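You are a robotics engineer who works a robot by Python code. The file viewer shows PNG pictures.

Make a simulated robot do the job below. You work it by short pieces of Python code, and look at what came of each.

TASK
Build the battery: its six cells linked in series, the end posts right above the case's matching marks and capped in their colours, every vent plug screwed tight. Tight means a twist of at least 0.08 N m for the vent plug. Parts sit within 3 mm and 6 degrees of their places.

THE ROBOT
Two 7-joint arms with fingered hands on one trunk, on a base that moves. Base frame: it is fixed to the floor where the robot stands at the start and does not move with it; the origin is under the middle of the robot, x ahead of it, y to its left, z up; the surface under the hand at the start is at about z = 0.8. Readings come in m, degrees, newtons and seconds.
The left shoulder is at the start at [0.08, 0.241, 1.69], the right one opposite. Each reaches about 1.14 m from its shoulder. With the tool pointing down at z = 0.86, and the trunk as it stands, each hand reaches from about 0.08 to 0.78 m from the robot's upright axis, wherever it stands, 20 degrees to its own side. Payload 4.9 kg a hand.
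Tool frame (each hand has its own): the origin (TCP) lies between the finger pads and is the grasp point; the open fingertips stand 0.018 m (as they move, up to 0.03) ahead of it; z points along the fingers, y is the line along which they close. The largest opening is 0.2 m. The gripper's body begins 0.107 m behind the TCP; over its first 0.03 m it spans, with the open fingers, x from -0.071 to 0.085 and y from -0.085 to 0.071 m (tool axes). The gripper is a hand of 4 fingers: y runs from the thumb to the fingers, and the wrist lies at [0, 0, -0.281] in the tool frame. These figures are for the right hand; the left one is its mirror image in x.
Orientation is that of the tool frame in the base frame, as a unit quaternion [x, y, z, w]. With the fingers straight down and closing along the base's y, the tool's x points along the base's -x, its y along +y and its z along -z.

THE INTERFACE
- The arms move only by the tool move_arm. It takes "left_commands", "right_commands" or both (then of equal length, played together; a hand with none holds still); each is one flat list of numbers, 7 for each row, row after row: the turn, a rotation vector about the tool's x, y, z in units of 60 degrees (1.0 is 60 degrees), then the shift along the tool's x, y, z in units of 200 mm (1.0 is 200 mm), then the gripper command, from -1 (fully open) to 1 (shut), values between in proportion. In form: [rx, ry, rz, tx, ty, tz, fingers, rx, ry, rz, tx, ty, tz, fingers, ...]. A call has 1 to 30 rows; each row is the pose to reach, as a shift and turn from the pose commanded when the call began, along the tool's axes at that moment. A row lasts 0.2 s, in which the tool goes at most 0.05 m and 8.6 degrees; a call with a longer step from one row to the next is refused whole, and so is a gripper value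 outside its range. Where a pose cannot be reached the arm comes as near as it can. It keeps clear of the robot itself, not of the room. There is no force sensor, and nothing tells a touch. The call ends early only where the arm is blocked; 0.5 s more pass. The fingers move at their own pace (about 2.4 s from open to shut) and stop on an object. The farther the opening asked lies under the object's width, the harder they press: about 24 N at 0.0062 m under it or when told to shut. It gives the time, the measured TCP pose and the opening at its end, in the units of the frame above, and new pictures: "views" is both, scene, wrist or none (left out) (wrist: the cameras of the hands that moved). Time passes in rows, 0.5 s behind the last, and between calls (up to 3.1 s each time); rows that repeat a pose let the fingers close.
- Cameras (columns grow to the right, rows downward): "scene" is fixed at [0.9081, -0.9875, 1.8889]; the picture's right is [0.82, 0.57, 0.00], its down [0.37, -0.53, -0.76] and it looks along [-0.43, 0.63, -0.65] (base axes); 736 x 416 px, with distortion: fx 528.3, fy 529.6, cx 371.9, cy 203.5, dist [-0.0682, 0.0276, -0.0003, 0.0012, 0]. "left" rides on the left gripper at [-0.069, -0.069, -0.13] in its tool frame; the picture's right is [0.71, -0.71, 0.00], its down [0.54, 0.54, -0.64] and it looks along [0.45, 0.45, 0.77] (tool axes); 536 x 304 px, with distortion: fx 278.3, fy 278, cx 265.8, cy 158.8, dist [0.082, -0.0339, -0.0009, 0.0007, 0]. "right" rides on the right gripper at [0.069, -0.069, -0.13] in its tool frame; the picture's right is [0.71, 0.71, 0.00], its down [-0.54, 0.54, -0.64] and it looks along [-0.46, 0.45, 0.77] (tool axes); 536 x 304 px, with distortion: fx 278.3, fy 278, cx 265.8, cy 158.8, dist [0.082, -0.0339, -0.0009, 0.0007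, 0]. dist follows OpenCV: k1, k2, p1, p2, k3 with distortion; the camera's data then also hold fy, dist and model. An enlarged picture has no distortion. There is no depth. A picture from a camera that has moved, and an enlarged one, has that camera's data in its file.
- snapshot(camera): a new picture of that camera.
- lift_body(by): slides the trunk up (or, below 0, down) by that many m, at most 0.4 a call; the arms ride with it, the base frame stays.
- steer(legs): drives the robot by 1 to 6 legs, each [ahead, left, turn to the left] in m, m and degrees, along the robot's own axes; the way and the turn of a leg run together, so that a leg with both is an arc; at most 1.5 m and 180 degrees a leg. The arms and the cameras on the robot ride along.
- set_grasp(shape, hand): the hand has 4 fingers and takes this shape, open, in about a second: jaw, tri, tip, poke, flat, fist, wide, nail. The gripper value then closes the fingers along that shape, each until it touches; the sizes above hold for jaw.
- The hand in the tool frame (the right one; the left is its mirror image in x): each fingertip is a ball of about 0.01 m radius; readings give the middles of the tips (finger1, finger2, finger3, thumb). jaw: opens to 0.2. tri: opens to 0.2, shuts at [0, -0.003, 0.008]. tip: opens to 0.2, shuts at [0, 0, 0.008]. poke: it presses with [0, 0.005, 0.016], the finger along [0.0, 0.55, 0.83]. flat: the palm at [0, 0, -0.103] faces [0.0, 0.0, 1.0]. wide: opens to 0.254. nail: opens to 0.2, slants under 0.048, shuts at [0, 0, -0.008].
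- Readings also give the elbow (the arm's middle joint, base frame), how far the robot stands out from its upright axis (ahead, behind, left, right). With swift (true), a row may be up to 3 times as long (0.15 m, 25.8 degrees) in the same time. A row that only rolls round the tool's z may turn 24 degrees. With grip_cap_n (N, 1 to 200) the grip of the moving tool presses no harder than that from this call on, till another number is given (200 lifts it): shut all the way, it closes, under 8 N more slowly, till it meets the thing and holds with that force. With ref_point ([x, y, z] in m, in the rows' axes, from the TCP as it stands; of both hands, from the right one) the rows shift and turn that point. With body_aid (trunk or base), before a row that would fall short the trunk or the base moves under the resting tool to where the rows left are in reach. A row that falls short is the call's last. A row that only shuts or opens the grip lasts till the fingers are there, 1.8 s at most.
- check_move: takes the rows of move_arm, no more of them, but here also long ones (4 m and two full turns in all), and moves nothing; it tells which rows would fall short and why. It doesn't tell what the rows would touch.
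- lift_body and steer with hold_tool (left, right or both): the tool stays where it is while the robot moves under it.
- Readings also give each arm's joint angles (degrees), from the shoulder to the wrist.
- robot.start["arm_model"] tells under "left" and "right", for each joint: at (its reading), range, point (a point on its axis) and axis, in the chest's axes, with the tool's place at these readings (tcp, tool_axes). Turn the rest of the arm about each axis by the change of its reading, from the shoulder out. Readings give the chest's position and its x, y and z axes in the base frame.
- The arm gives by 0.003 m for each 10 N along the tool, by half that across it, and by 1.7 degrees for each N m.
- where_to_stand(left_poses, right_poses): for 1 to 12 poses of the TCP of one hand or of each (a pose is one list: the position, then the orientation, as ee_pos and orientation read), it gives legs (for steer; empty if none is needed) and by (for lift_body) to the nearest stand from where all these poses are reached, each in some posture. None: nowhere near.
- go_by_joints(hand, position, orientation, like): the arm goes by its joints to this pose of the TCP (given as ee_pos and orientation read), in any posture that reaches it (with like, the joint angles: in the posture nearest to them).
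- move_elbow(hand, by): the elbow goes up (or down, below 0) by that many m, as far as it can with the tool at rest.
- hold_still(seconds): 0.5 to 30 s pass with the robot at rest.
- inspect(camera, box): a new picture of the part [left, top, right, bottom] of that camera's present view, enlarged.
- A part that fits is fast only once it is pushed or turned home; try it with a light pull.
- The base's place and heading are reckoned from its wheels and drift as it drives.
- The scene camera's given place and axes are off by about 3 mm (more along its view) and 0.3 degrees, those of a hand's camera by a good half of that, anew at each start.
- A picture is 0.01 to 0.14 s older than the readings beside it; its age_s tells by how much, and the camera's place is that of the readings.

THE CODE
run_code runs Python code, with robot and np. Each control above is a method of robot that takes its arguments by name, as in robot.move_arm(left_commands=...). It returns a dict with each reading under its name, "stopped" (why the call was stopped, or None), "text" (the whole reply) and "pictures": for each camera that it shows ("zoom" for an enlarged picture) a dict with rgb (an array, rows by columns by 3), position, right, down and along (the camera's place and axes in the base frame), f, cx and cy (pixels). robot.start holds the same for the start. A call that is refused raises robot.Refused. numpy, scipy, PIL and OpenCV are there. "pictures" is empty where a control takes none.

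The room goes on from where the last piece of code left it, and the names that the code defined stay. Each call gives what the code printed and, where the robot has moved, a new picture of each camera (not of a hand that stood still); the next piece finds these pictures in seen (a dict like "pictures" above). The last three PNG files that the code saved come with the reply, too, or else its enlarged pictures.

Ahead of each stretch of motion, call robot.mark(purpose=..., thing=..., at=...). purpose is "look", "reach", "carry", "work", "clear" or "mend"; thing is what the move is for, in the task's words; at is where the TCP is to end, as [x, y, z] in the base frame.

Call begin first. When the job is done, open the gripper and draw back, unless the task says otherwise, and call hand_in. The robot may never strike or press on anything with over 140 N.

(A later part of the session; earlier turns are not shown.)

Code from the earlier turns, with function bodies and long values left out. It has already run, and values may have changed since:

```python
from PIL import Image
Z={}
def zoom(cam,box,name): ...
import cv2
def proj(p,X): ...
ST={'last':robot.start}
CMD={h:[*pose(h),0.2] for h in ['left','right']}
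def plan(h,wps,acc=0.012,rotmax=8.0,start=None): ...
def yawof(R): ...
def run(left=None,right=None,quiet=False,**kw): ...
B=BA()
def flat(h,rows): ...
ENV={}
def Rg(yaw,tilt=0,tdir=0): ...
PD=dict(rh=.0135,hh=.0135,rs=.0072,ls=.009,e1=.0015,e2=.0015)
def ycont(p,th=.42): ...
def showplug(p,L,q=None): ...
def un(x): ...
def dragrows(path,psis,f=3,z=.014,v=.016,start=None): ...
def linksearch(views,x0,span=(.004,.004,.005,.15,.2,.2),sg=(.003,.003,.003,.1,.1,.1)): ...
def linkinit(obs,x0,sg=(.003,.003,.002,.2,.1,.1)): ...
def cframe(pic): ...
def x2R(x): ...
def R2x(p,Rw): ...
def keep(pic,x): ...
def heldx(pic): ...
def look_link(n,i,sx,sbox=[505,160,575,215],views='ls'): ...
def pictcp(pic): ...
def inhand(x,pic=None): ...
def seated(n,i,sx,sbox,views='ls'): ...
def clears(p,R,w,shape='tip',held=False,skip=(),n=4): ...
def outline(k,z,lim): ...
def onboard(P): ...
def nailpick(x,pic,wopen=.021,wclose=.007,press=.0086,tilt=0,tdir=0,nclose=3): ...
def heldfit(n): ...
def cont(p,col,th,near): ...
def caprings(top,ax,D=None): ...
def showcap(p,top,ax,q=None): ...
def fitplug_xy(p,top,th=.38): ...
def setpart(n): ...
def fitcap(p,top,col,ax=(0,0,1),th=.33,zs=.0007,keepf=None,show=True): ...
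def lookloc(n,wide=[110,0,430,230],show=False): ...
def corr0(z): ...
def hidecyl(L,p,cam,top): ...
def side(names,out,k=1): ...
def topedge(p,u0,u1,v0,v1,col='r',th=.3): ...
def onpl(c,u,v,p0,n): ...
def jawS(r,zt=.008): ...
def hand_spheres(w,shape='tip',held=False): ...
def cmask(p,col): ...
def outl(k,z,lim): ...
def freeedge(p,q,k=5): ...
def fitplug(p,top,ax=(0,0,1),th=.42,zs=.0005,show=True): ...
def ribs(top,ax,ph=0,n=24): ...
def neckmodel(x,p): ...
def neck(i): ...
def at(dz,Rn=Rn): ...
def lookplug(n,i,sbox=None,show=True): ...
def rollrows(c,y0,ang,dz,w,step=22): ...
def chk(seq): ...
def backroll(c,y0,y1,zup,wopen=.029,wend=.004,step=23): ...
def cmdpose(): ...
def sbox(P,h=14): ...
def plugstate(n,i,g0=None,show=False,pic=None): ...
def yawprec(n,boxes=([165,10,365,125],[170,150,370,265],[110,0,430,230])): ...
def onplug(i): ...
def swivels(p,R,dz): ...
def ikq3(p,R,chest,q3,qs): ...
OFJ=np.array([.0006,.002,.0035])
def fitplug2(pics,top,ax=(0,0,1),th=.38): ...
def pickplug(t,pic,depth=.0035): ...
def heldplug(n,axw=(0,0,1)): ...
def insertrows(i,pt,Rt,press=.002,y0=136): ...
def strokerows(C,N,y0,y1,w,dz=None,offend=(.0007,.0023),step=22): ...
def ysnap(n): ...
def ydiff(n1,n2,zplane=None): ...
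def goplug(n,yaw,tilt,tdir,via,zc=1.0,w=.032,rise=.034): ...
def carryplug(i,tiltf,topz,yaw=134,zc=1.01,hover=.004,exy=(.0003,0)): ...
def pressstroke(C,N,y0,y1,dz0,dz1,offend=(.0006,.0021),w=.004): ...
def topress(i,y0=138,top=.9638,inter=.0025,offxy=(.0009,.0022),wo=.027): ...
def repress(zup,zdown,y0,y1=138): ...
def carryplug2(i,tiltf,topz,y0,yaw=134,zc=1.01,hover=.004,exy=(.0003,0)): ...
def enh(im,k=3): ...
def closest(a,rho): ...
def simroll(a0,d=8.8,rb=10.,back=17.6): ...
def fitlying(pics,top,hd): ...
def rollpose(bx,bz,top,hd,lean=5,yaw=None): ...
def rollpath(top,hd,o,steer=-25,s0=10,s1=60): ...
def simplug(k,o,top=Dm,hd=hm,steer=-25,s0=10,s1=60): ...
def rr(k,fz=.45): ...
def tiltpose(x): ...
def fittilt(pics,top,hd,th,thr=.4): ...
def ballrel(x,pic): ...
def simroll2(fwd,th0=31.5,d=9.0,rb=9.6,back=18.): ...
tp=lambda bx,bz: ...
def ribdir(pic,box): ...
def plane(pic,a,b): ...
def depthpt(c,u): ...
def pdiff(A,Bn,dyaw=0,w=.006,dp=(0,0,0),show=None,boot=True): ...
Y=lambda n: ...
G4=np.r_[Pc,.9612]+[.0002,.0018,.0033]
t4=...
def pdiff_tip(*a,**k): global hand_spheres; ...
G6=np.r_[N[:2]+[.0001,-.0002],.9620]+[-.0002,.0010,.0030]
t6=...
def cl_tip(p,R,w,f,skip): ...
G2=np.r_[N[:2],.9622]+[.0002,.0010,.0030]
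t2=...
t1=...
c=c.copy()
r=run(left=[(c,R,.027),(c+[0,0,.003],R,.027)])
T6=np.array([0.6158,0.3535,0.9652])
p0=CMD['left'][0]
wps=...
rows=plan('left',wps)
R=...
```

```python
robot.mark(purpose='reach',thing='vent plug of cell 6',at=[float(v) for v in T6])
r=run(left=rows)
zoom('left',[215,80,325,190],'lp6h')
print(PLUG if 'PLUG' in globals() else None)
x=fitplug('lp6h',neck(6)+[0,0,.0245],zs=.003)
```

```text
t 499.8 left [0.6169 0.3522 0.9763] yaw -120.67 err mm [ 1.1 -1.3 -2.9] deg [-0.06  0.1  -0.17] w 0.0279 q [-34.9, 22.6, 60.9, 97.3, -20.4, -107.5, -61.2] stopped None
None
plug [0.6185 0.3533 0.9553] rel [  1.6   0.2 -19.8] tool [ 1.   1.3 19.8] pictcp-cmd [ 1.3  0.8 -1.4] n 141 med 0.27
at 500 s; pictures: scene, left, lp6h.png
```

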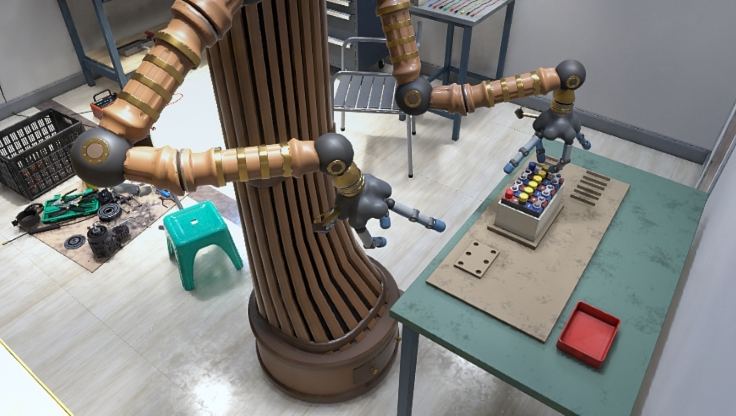

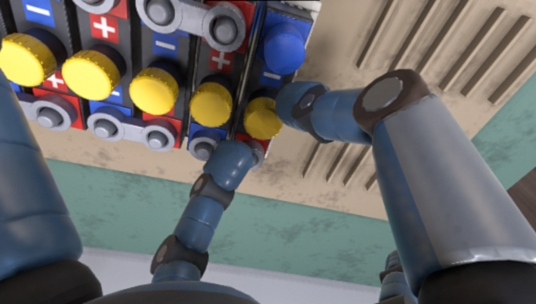

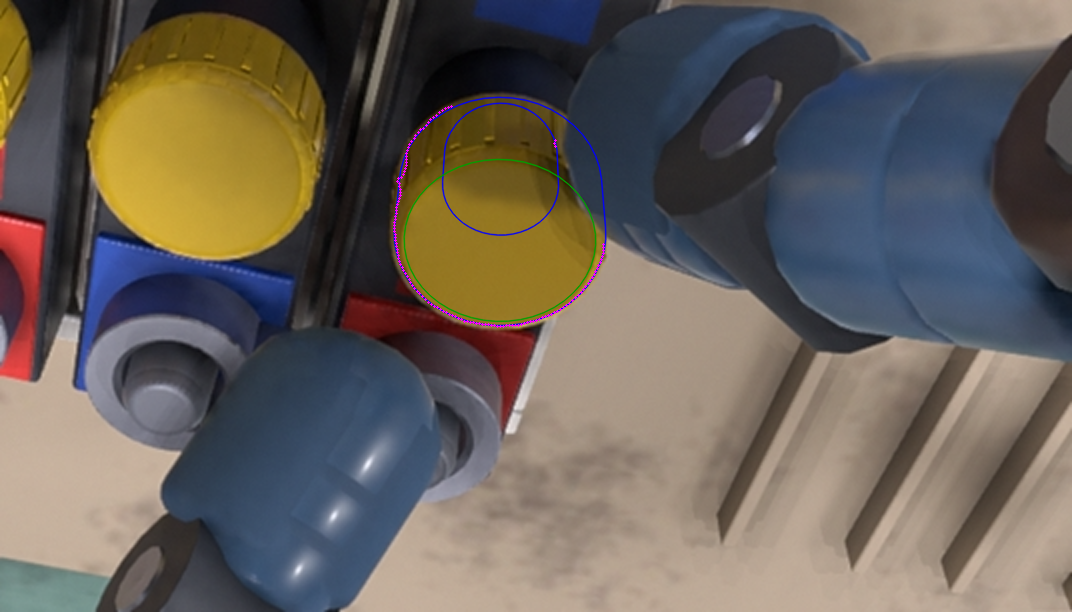

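```python
print(PD)
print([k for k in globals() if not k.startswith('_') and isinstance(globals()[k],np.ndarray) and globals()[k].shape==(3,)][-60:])
print([k for k in Z][-70:])
for z in (.9545,.9555,.9565,.9575):
    fitplug('lp6h',np.array([.6175,.353,z]),zs=.00005,show=False)
```

```text
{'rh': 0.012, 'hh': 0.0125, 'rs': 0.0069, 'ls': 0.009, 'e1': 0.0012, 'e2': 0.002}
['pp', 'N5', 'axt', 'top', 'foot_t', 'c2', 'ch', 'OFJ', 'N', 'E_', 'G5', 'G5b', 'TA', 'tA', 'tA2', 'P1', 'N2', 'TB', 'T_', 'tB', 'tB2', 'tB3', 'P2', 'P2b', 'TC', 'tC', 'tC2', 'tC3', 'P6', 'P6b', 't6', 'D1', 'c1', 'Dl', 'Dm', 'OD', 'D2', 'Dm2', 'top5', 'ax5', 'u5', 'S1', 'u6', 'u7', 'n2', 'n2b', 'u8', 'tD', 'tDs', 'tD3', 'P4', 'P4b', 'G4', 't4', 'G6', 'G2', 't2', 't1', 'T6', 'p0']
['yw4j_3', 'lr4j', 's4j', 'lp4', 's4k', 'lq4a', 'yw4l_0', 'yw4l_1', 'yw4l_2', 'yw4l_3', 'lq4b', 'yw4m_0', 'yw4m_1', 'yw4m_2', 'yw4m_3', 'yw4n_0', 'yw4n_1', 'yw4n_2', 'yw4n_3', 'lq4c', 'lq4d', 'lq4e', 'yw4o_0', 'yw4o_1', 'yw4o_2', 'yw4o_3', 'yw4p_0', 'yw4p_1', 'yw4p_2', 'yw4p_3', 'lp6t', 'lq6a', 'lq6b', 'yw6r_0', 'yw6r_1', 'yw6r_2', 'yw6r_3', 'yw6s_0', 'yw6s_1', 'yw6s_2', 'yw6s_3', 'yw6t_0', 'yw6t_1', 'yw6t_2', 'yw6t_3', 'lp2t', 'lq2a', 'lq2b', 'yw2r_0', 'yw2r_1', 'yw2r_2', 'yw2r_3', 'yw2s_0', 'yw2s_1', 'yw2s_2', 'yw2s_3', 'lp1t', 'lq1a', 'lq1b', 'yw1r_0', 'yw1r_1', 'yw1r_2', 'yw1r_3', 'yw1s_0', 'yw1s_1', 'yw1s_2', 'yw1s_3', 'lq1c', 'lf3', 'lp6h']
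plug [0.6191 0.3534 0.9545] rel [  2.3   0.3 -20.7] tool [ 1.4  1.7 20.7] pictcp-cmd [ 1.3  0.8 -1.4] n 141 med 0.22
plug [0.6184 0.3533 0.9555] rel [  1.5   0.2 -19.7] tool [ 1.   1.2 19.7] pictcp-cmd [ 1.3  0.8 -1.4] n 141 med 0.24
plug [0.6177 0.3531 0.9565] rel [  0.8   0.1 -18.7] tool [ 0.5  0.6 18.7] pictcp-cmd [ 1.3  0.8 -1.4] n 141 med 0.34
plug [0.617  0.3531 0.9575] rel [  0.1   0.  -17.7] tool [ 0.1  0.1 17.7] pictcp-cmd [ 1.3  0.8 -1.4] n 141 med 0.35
at 500 s; pictures: none, as the robot has not moved
```

```python
print(t6,t4,t2,t1,G6,G2,G4)
fitplug('lp6t',t6,zs=.00005,show=False)
fitplug('lp6h',t6,zs=.00005,show=False)
print(pictcp('lp6t')[0],pictcp('lp6h')[0],pictcp('lq6a')[0],pictcp('lq6b')[0])
```

```text
[0.6161 0.3533 0.9573] [0.6135 0.2864 0.9573] [0.6143 0.2217 0.9573] [0.6124 0.1897 0.9573] [0.6159 0.3521 0.965 ] [0.613  0.2206 0.9652] [0.6145 0.2872 0.9645]
plug [0.6161 0.3533 0.9573] rel [ -0.3   1.8 -18.4] tool [ 1.4 -1.2 18.4] pictcp-cmd [ 0.8 -0.8 -0.9] n 135 med 0.26
plug [0.6171 0.3531 0.9573] rel [  0.3   0.  -17.9] tool [ 0.2  0.2 17.9] pictcp-cmd [ 1.3  0.8 -1.4] n 141 med 0.34
[0.6164 0.3515 0.9757] [0.6169 0.3531 0.9752] [0.6176 0.3537 0.9617] [0.6153 0.353  0.9618]
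at 500 s; pictures: none, as the robot has not moved
```

```python
T6b=T6+np.array([.0003,-.0002,0])
rows=plan('left',[dict(p=T6b,v=.008)])
print(len(rows),clears(T6b-np.array(OFJ),Rg(-120.5),.028,'tip',False,('plug6',),4))
for yw in (-120.5,-130,-140,-150,-155): print(yw,cl_tip(T6b-np.array(OFJ),Rg(yw),.022,1,('plug6','neck6')))
r=run(left=rows)
zoom('left',[215,80,325,190],'lp6i');fitplug('lp6i',t6,zs=.00005)
zoom('left',[238,98,294,154],'lq6c')
```

```text
2 [(1.0, 'capB', 'f4s2'), (6.0, 'neck6', 'f2s2'), (6.5, 'on_L5', 'f2s2'), (6.8, 'plug5', 'f2s2')]
-120.5 [(1.6, 'post3-1', 'f1s2'), (2.0, 'capB', 'f4s2')]
-130 [(1.8, 'plug5', 'f2s2'), (5.6, 'capB', 'f4s2')]
-140 [(-2.5, 'plug5', 'f2s2'), (4.2, 'neck5', 'f2s2')]
-150 [(-6.7, 'plug5', 'f2s2'), (1.9, 'neck5', 'f2s2')]
-155 [(-8.6, 'plug5', 'f2s2'), (1.0, 'neck5', 'f2s2')]
t 500.5 left [0.6167 0.3524 0.9615] yaw -120.67 err mm [ 0.6 -0.9 -3.7] deg [ 0.    0.   -0.17] w 0.0279 q [-35.9, 22.4, 62.3, 95.8, -20.3, -105.6, -61.0] stopped None
plug [0.6185 0.3531 0.955 ] rel [ 0.9  1.6 -4.8] tool [ 1.8 -0.   4.8] pictcp-cmd [ 1.6 -0.6 -2.8] n 231 med 0.55
at 500 s; pictures: scene, left, lp6i.png, lq6c.png
```

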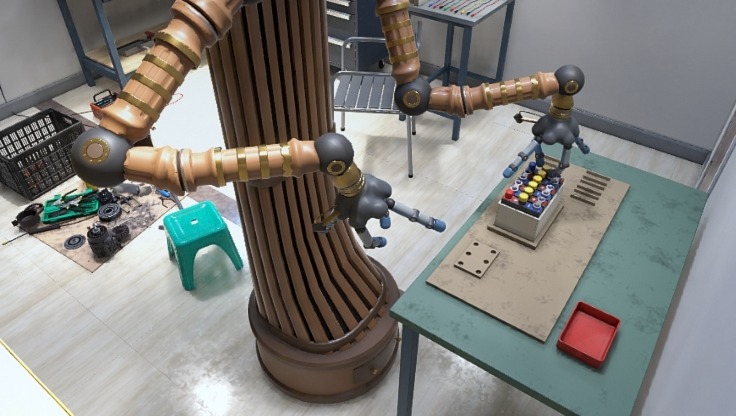

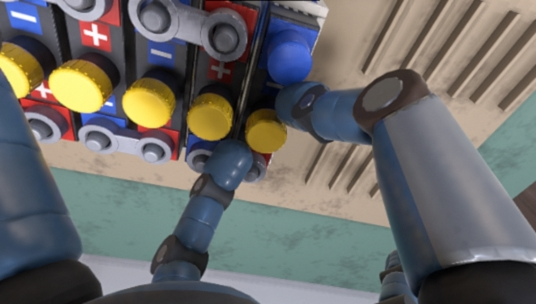

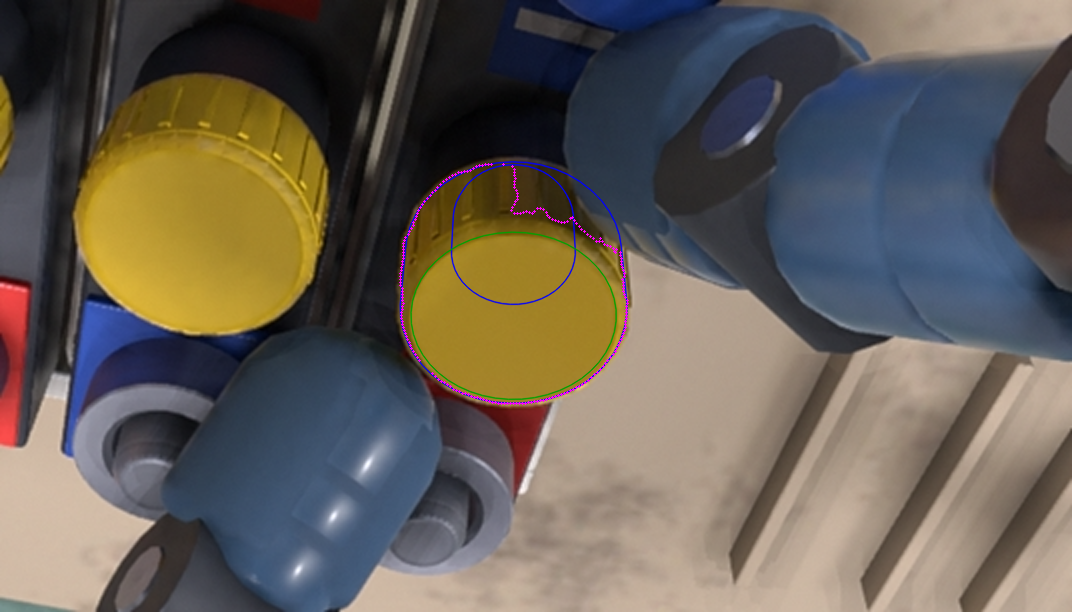

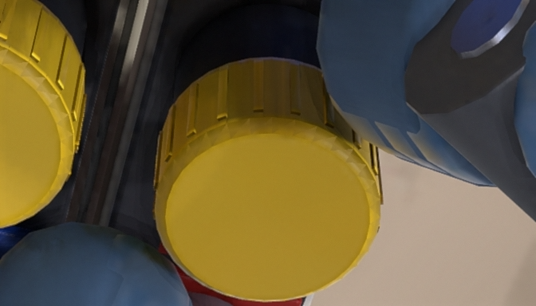

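```python
for n in ['lq6a','lq6b','yw6r_0','yw6s_0','yw6t_0','lq2a','lq2b','yw2r_0','yw2s_0','lq4a','lq4b','lq4c','lq4d','lq4e','lq1a','lq1b','lq6c']:
    p,R_=pictcp(n);print(n,p.round(4),round(yawof(R_),1))
print(ST['last']['text'])
side(['lq6a','lq6b','lq6c'],'cmp6')
```

```text
lq6a [0.6176 0.3537 0.9617] -120.4
lq6b [0.6153 0.353  0.9618] -148.1
yw6r_0 [0.6153 0.353  0.9618] -148.1
yw6s_0 [0.6166 0.353  0.9626] -148.3
yw6t_0 [0.6168 0.3535 0.9777] -148.4
lq2a [0.6139 0.222  0.9624] -102.9
lq2b [0.6113 0.2189 0.9597] -131.6
yw2r_0 [0.6113 0.2189 0.9597] -131.6
yw2s_0 [0.6124 0.2179 0.9657] -132.0
lq4a [0.6146 0.286  0.9611] -78.1
lq4b [0.6144 0.285  0.9612] -101.9
lq4c [0.6139 0.2862 0.9611] -102.2
lq4d [0.6144 0.2868 0.9614] -72.1
lq4e [0.6133 0.2846 0.9604] -103.9
lq1a [0.6134 0.1891 0.9623] -47.7
lq1b [0.613  0.1859 0.9618] -73.1
lq6c [0.6175 0.3515 0.9598] -120.8
t: 500.5
left_ee_pos: [0.6167, 0.3524, 0.9615]
left_orientation: [0.869, 0.495, 0.0, 0.0]
left_grip_width: 0.0279
left_shape: tip
left_fingertips: [[-0.1461, -0.0003, -0.0129], [0.0007, 0.0244, 0.0079], [0.1463, 0.0003, -0.0127], [0.0001, -0.0227, 0.0079]]
left_joint angles: [-35.9, 22.4, 62.3, 95.8, -20.3, -105.6, -61.0]
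left_elbow: [0.2491, 0.1614, 1.1695]
right_ee_pos: [0.4201, -0.2421, 1.0514]
right_orientation: [-0.169, 0.963, 0.171, 0.118]
right_grip_width: 0.0214
right_shape: tip
right_fingertips: [[0.1463, -0.0007, -0.0129], [0.0, 0.0211, 0.0081], [-0.1433, -0.0002, -0.0105], [0.0002, -0.0208, 0.0079]]
right_joint angles: [96.4, 62.9, -124.6, 135.2, 54.5, -65.1, -63.6]
right_elbow: [0.0689, -0.6277, 1.3485]
left joints allow a turn about the tool's z of: [120.0, -270.0]
trunk travel left (down, up): [-0.593, 0.247]
robot x, y, heading: [0.001, -0.0021, -0.1]
stands out: [0.708, 0.3, 0.494, 0.723]
chest position: [0.0051, -0.0014, 1.5744]
chest axes: [[1.0, 0.0, -0.003], [0.0, 1.0, 0.0013], [0.003, -0.0013, 1.0]]
at 500 s; pictures: cmp6.png
```

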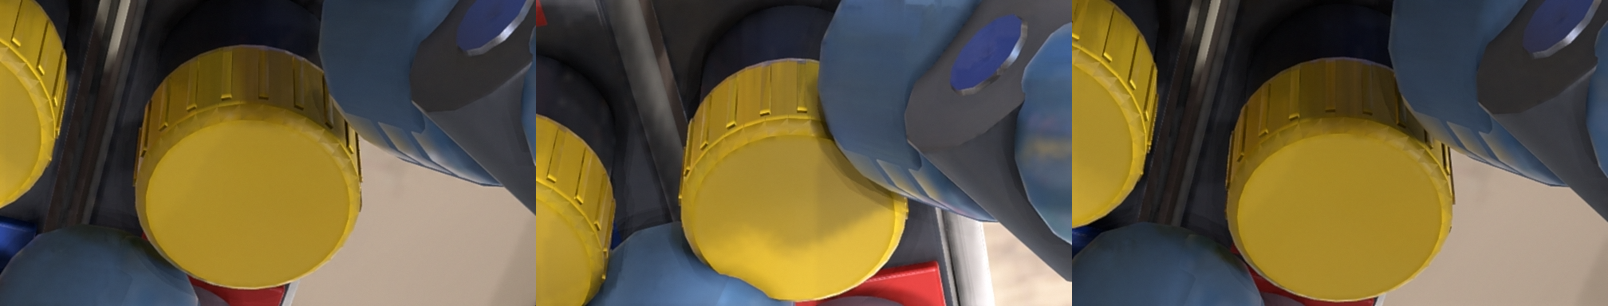

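```python
robot.mark(purpose='work',thing='screw the vent plug of cell 6 tight',at=[float(v) for v in T6b])
rows=[(T6b,Rg(-120.5),.008)]+[(T6b,Rg(y),.008) for y in (-124,-130,-136.5,-143,-147)]
r=run(left=rows,grip_cap_n=24)
print([l for l in r['text'].split('\n') if 'left_fingertips' in l])
zoom('left',[238,98,294,154],'lq6d');ysnap('6u');zoom('left',[215,80,325,190],'lp6j')
Image.fromarray(np.concatenate([enh(Z[n]['rgb'][30:200,130:400]) for n in ('lq6c','lq6d')],0)).save('e6.png')
side(['lq6c','lq6d'],'cmp6');Image.fromarray(Z['lp6j']['rgb']).save('lp6j.png')
```

```text
t 502.8 left [0.6142 0.3504 0.9602] yaw -146.39 err mm [-1.9 -2.9 -5. ] deg [-0.21  0.3   0.61] w 0.0178 q [-31.7, 19.6, 55.4, 95.9, -16.6, -106.9, -83.3] stopped None
['left_fingertips: [[-0.1157, 0.0003, 0.006], [0.0067, 0.018, 0.0082], [0.1168, 0.0, 0.006], [-0.0003, -0.0179, 0.0085]]']
at 503 s; pictures: scene, left, e6.png, cmp6.png, lp6j.png
```

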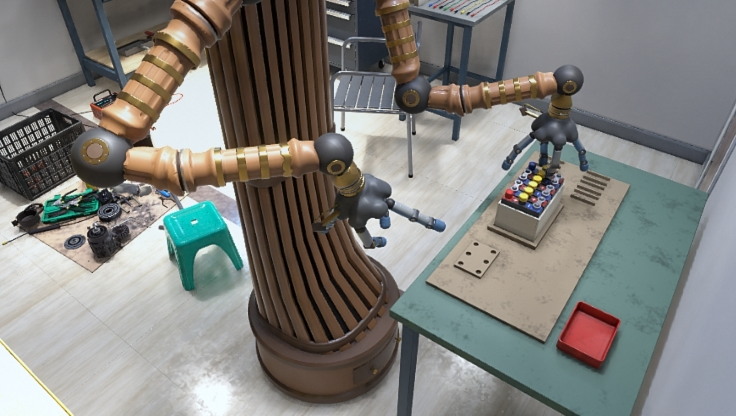

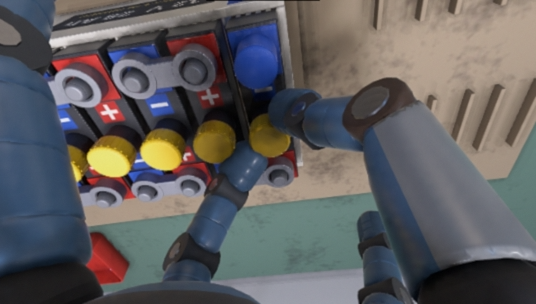

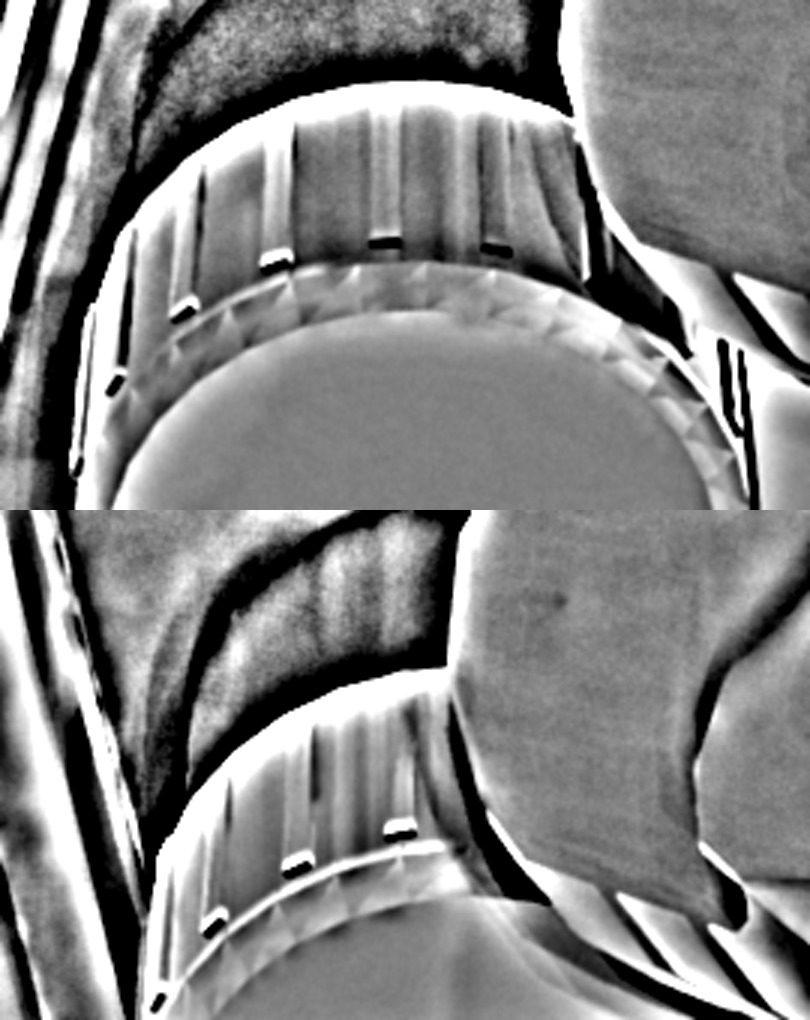

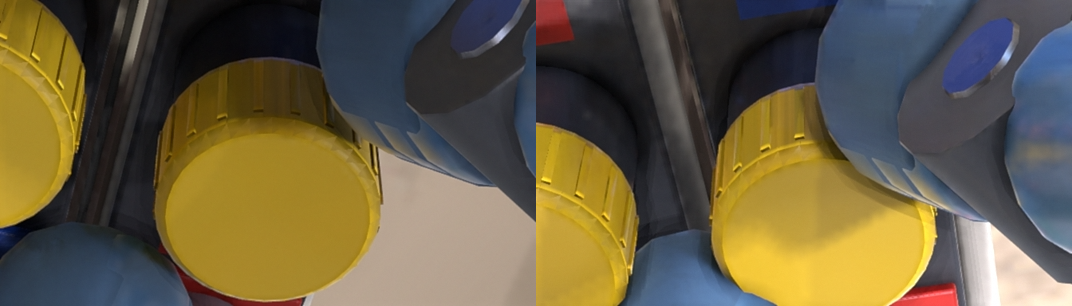

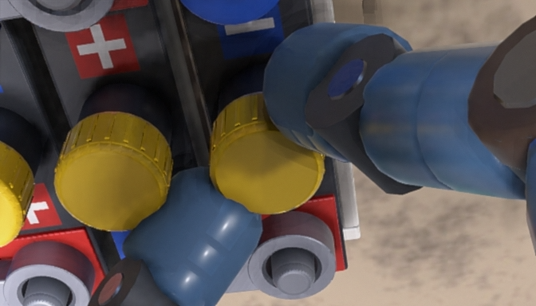

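```python
robot.mark(purpose='clear',thing='vent plug of cell 6',at=[float(v) for v in T6b+[0,0,.004]])
R6=CMD['left'][1]
r=run(left=[(T6b,R6,.029),(T6b+[0,0,.004],R6,.029)])
print([l for l in r['text'].split('\n') if 'left_fingertips' in l])
ysnap('6v');zoom('left',[238,98,294,154],'lq6e')
pdiff_tip(Y('6v'),Y('6u'),0,w=.03,dp=np.array([-.002,-.002,-.005]))
pdiff_tip(Y('6u'),Y('6v'),0,w=.03,dp=np.array([.002,.002,.005]))
Image.fromarray(np.concatenate([enh(Z[n]['rgb'][30:200,130:400]) for n in ('lq6c','lq6e')],0)).save('e6.png')
```

```text
t 504.3 left [0.6185 0.3533 0.9661] yaw -146.76 err mm [ 2.4  0.  -3.1] deg [ 0.1  -0.33  0.24] w 0.0288 q [-31.4, 19.9, 55.0, 96.4, -16.8, -107.1, -83.9] stopped None
['left_fingertips: [[-0.1435, -0.0003, -0.0114], [0.001, 0.0245, 0.0088], [0.1439, 0.0, -0.0108], [-0.0002, -0.024, 0.0091]]']
yw6v_0 -> yw6u_0 n 146 {0.92: 36, 0.938: 88, 0.8135: 20, 0.957: 2} rot [-0.17  0.57  0.37] shift [-3.7 -1.7 -5.6] med 0.42 extra yaw 0.37 +- 0.01
yw6u_0 -> yw6v_0 n 157 {0.938: 92, 0.92: 42, 0.8135: 22, 0.8: 1} rot [ 0.18 -0.59 -0.36] shift [3.7 1.7 5.6] med 0.5 extra yaw -0.36 +- 0.02
at 504 s; pictures: scene, left, yw6v_3.png, lq6e.png, e6.png
```

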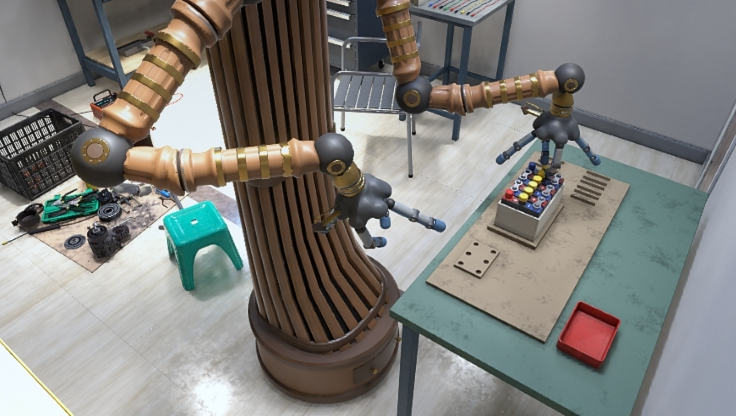

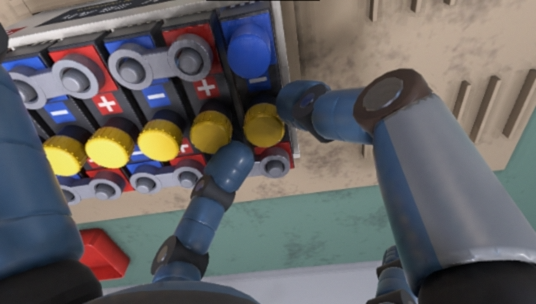

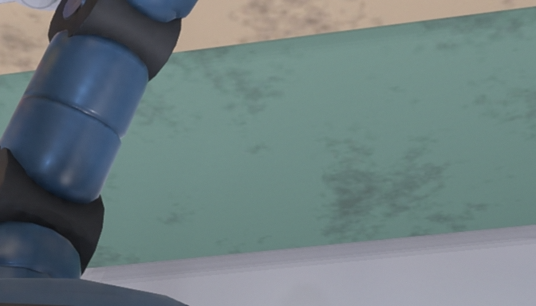

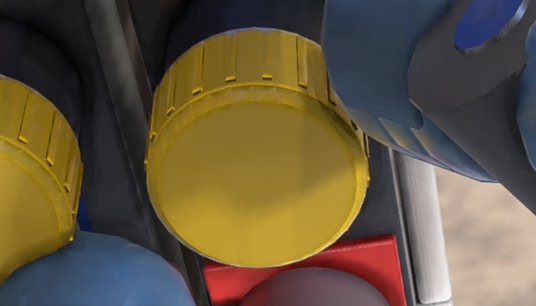

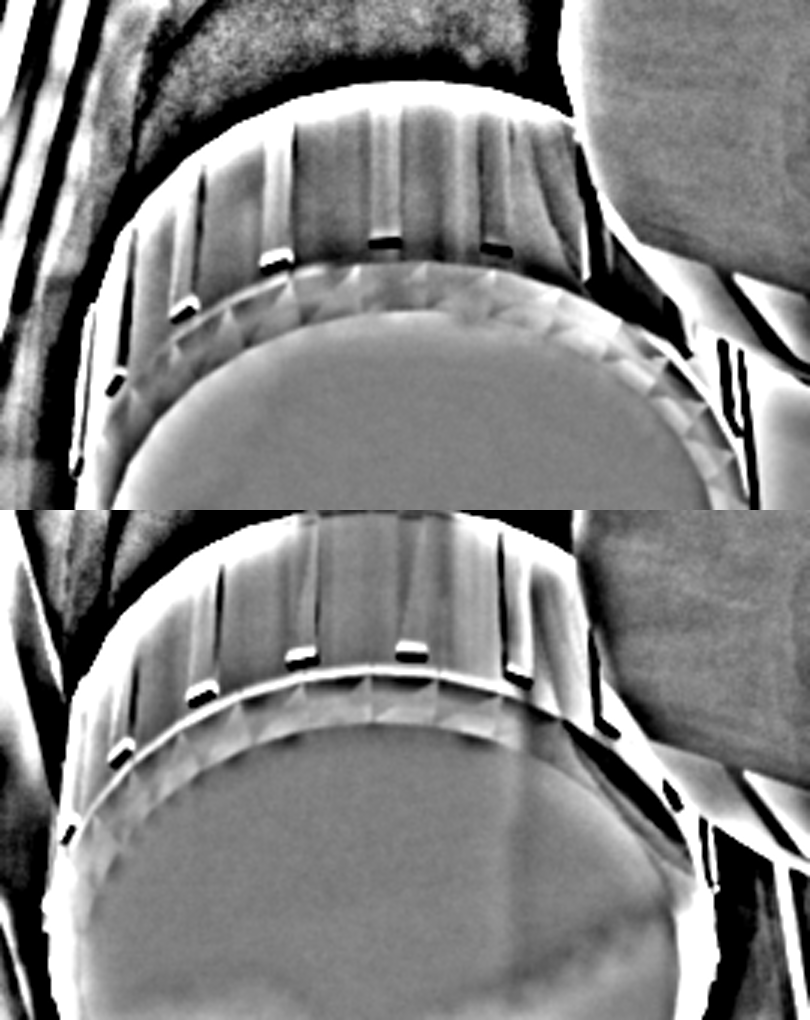

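```python
for n in ['lq6a','lq6b','lq6c','lq6d','lq6e']:
    x=fitplug(n,t6,zs=.00005,show=False); globals()['x_'+n]=x
def unwrap(n,top,r=.0122,z0=-.006,z1=.0):
    c=B.cam(n,'left');th=np.radians(np.arange(-180,180,.1));zs=np.arange(z0,z1,.00004)
    o=np.array(c['position']);az=np.arctan2(*(o-top)[[1,0]])
    X=np.stack([top[0]+r*np.cos(th)[None]+0*zs[:,None],top[1]+r*np.sin(th)[None]+0*zs[:,None],top[2]+zs[:,None]+0*th[None]],-1)
    uv=proj(c,X.reshape(-1,3)).reshape(len(zs),len(th),2).astype(np.float32)
    e=enh(Z[n]['rgb'],1);im=cv2.remap(e,uv[...,0],uv[...,1],cv2.INTER_CUBIC)
    im[:,np.cos(th-az)<.35]=128
    return im,np.degrees(az)
ims=[]
for n in ['lq6a','lq6b','lq6c','lq6d','lq6e']:
    im,az=unwrap(n,globals()['x_'+n]);print(n,az);ims.append(im)
U=np.concatenate(ims,0);U=np.roll(U,1800,1)  # 0..360
a0=int((np.mod(az,360)-60)*10);Uc=U[:,a0:a0+1450].copy();print(a0/10)
Image.fromarray(Uc).save('unw.png')
```

```text
plug [0.6178 0.353  0.9564] rel [ 0.2 -0.7 -5.2] tool [-0.5  0.5  5.2] pictcp-cmd [ 1.7  1.6 -4.9] n 739 med 2.27
plug [0.6166 0.3529 0.9573] rel [ 1.3 -0.1 -4.5] tool [1.  0.8 4.5] pictcp-cmd [-0.6  0.9 -4.8] n 287 med 1.2
plug [0.6178 0.3529 0.9562] rel [ 0.2  1.5 -3.6] tool [ 1.4 -0.6  3.6] pictcp-cmd [ 1.6 -0.6 -6.8] n 548 med 1.37
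plug [0.6161 0.3529 0.9573] rel [ 3.4  2.7 -2.4] tool [ 4.3 -0.3  2.4] pictcp-cmd [-3.2 -1.8 -6.9] n 309 med 2.84
plug [0.6171 0.353  0.9573] rel [-0.2  0.3 -8.8] tool [-0.  -0.3  8.8] pictcp-cmd [ 1.4  0.6 -0.5] n 362 med 0.52
lq6a -166.55441644953683
lq6b 166.3786907251242
lq6c -165.65243623453193
lq6d 169.60562882920138
lq6e 167.79623704368356
107.7
at 504 s; pictures: unw.png
```

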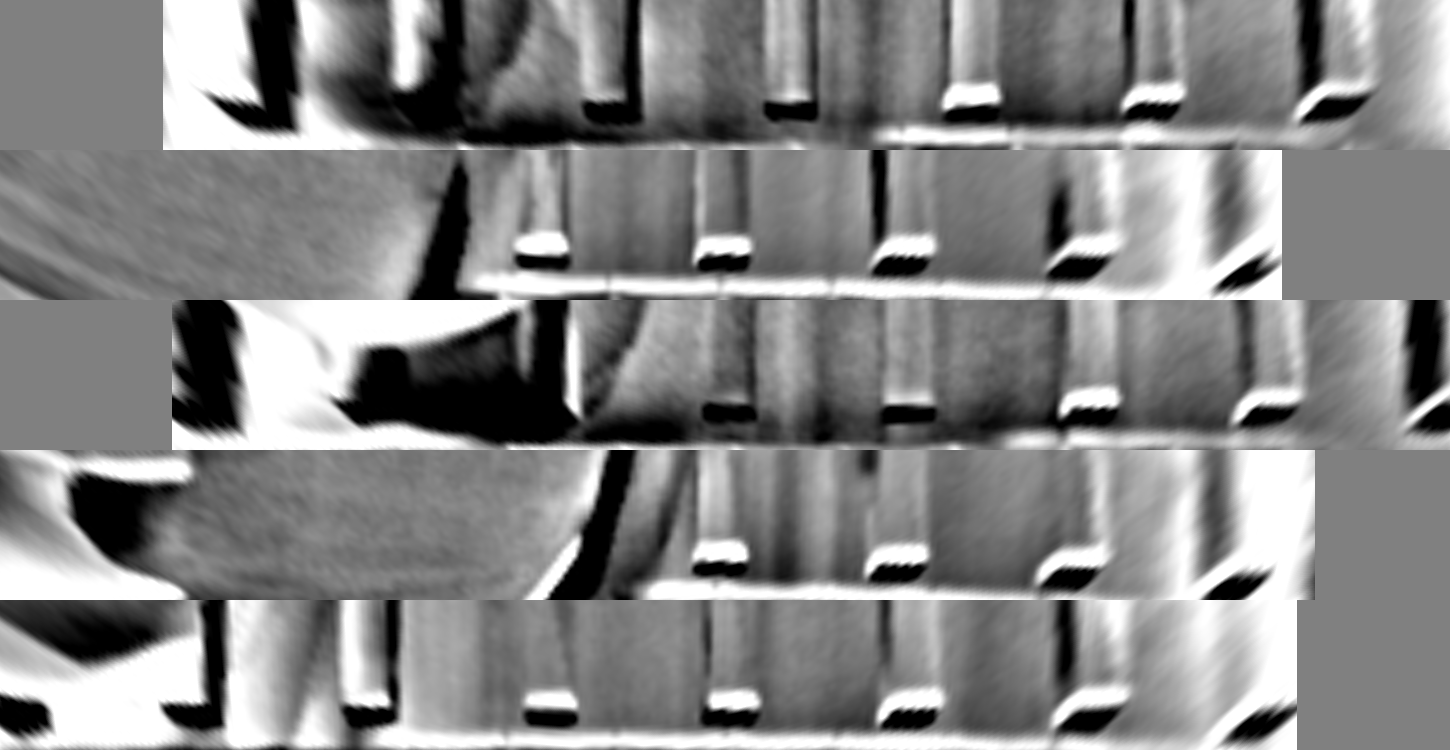

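```python
p0=CMD['left'][0];E=np.array([.50,.285,1.09])
rows=plan('left',[dict(p=p0+[0,0,.04],w=.031,v=.02,b=.012),dict(p=E,w=.2,v=.04)])
print(len(rows))
for p,R,w in rows: print(p.round(3),round(w,3),clears(p-np.array(OFJ),R,w,'tip',False,(),1))
pr,Rr,wr=CMD['right'];print(pr,wr)
c=robot.check_move(left_commands=flat('left',rows));print(c['text'])
```

```text
15
[0.616 0.353 0.983] 0.03 [(5.1, 'plug5', 'f2s2')]
[0.616 0.353 1.002] 0.031 [(23.6, 'plug5', 'f2s2')]
[0.611 0.35  1.012] 0.037 [(33.0, 'plug5', 'f2s2')]
[0.603 0.345 1.019] 0.051 [(39.7, 'plug5', 'f2s2')]
[0.592 0.339 1.026] 0.066 [(47.2, 'plug4', 'f2s2')]
[0.581 0.333 1.033] 0.082 [(54.5, 'plug4', 'f2s2')]
[0.571 0.327 1.041] 0.097 [(62.0, 'plug4', 'f2s2')]
[0.56  0.32  1.048] 0.113 [(69.8, 'plug3', 'f2s2')]
[0.549 0.314 1.056] 0.128 [(77.6, 'plug3', 'f2s2')]
[0.539 0.308 1.063] 0.144 [(86.7, 'plug3', 'f2s2')]
[0.528 0.301 1.071] 0.159 [(94.7, 'plug2', 'f2s2')]
[0.517 0.295 1.078] 0.175 [(103.6, 'plug2', 'f2s2')]
[0.508 0.29  1.084] 0.188 [(109.2, 'capR', 'f2s2')]
[0.503 0.287 1.088] 0.196 [(113.2, 'capR', 'f2s2')]
[0.5   0.285 1.09 ] 0.2 [(115.0, 'capR', 'f2s2')]
[ 0.42 -0.24  1.05] 0.022
every row is in reach
left fingertips at the last pose, as now bent (base frame): [[0.38, 0.207, 1.097], [0.514, 0.265, 1.079], [0.621, 0.363, 1.098], [0.487, 0.304, 1.078]]
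at 504 s; pictures: scene
```

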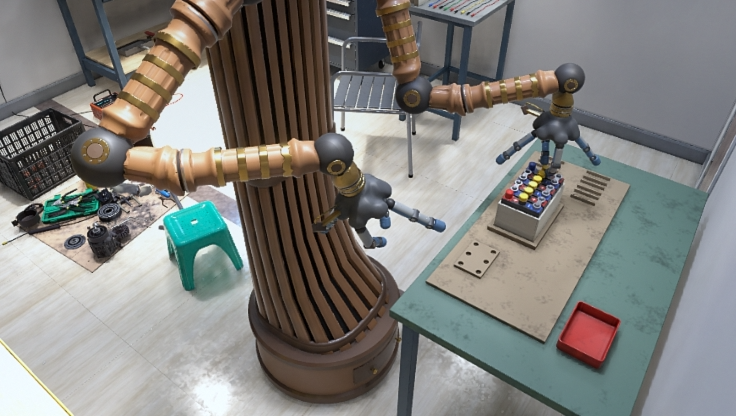

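```python
robot.mark(purpose='clear',thing='the finished battery',at=[float(v) for v in E])
rr=[(pr,Rr,w) for w in np.linspace(wr,.2,len(rows)+1)[1:]]
r=run(left=rows,right=rr)
zoom('left',[150,60,390,230],'lfin')
zoom('scene',[485,150,585,250],'sfin')
```

```text
t 507.8 left [0.5013 0.2857 1.087 ] yaw -146.76 err mm [ 1.3  0.7 -3. ] deg [ 0.1  -0.33  0.24] w 0.1357 q [-66.2, 38.5, 94.5, 125.7, -42.7, -114.4, -107.5] stopped None
t 507.8 right [ 0.4201 -0.2423  1.0513] yaw 22.62 err mm [ 0.1 -2.3  1.3] deg [0.07 0.03 0.04] w 0.1394 q [96.2, 62.8, -124.5, 135.2, 54.4, -65.2, -63.5] stopped None
at 508 s; pictures: scene, right, left, lfin.png, sfin.png
```

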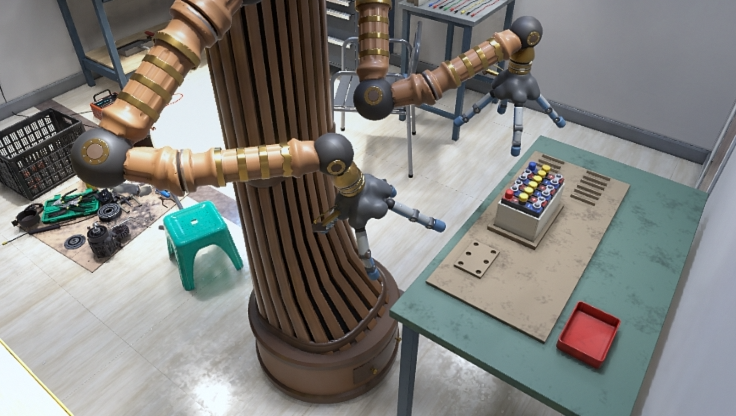

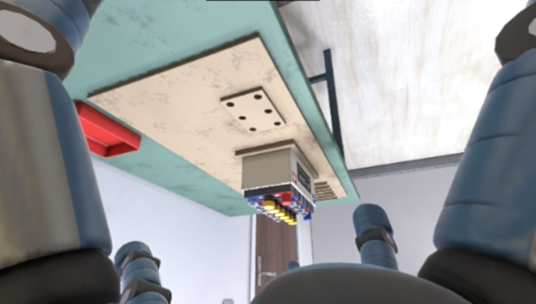

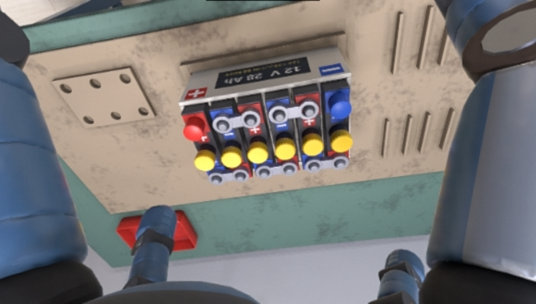

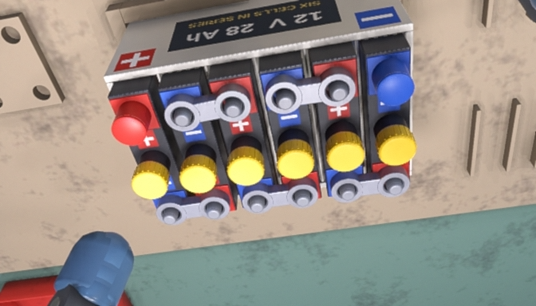

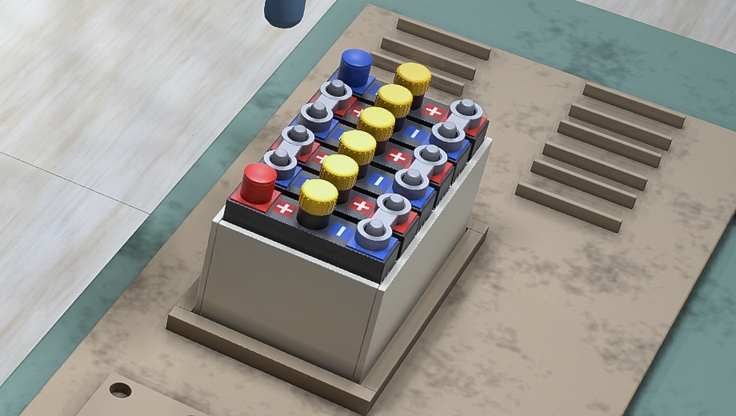

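```python
zoom('left',[172,85,275,192],'lfa');zoom('left',[258,75,361,182],'lfb')
side(['lfa','lfb'],'fin1',k=2)
zoom('right',[235,170,325,232],'rfin');zoom('scene',[498,156,570,222],'sfin2')
im=cv2.resize(np.ascontiguousarray(Z['rfin']['rgb'][::-1,::-1]),None,fx=2,fy=2,interpolation=cv2.INTER_CUBIC);Image.fromarray(im).save('fin2.png')
side(['sfin2'],'fin3',k=2)
```

```text
at 508 s; pictures: sfin2.png, fin2.png, fin3.png
```

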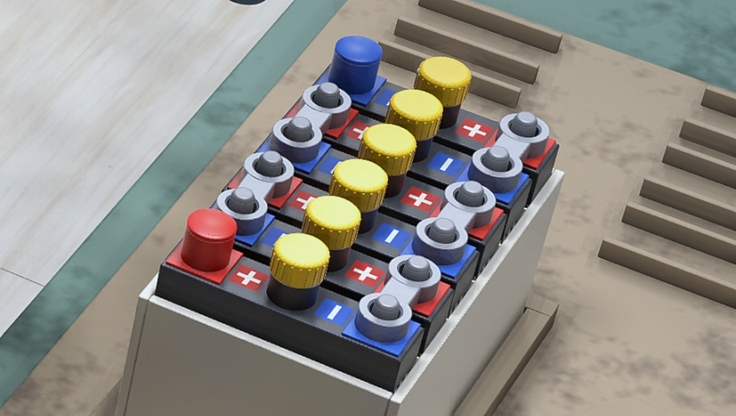

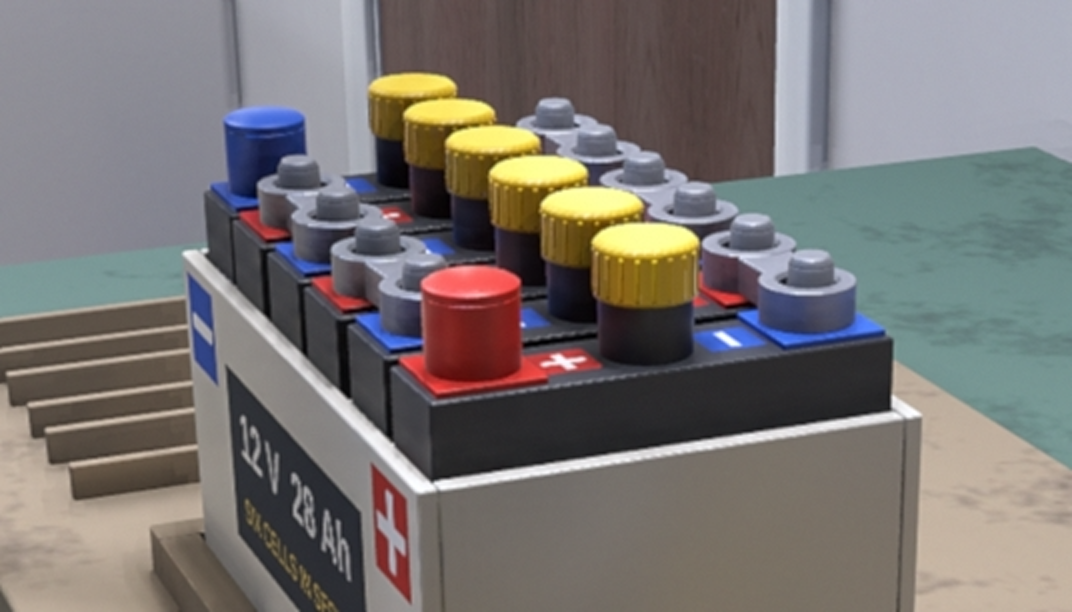

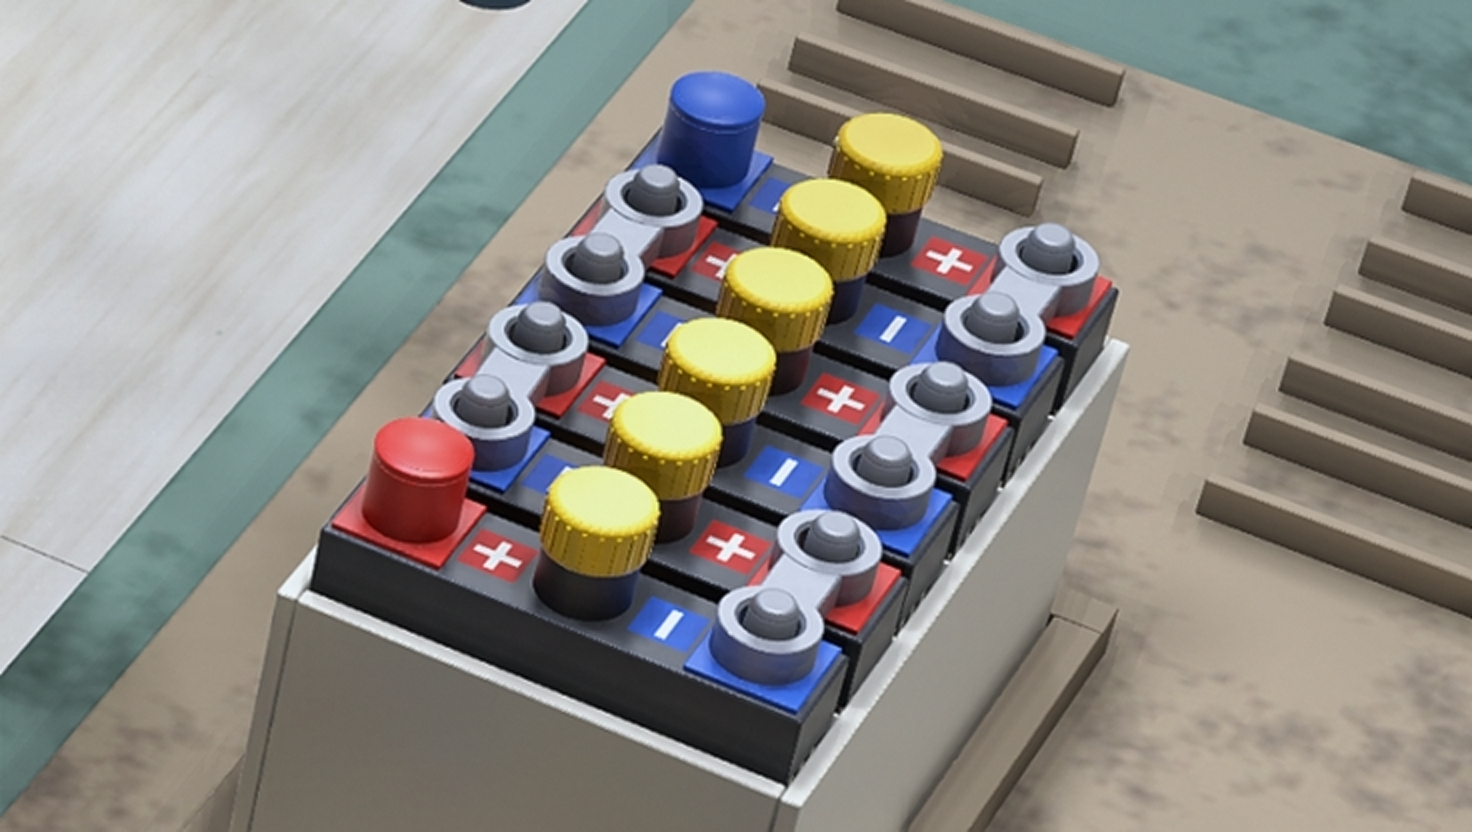

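View fin1.png

```text
The path fin1.png is not an absolute path, it should start with `/`. Maybe you meant /fin1.png?
```

```python
side(['lfa','lfb'],'fin1b',k=2)
```

```text
at 508 s; pictures: none, as the robot has not moved
```

```python
import os;print(os.getcwd())
zoom('left',[172,75,362,192],'lfc');im=cv2.resize(Z['lfc']['rgb'],None,fx=2.5,fy=2.5,interpolation=cv2.INTER_CUBIC);Image.fromarray(im).save('lfc.png')
a=np.concatenate([cv2.resize(Z[n]['rgb'],None,fx=2.2,fy=2.2,interpolation=cv2.INTER_CUBIC) for n in ('lfa','lfb')],1);print(a.shape);Image.fromarray(a).save('fin1c.png')
```

```text
/workdir/runs/start0
(673, 2358, 3)
at 508 s; pictures: lfc.png
```

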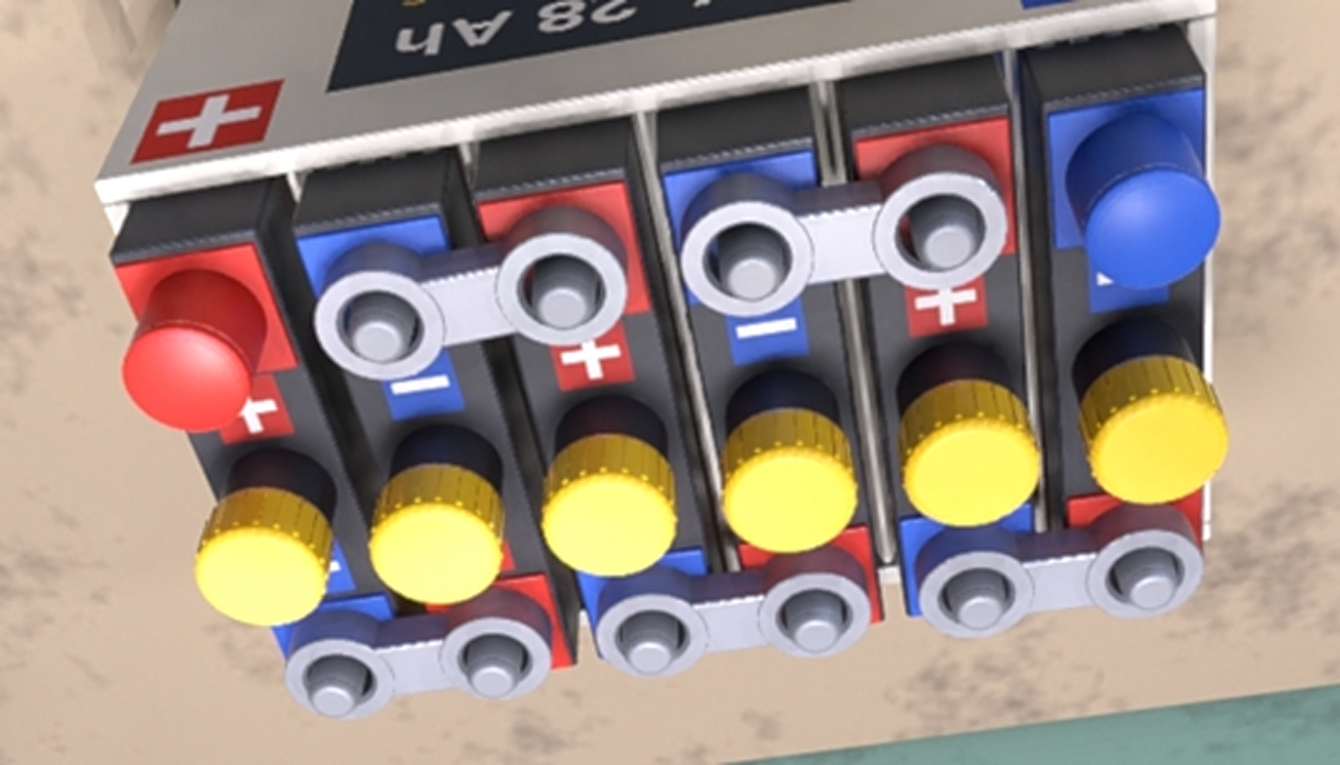

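Request:
hand_in()

```text
Handed in.
```

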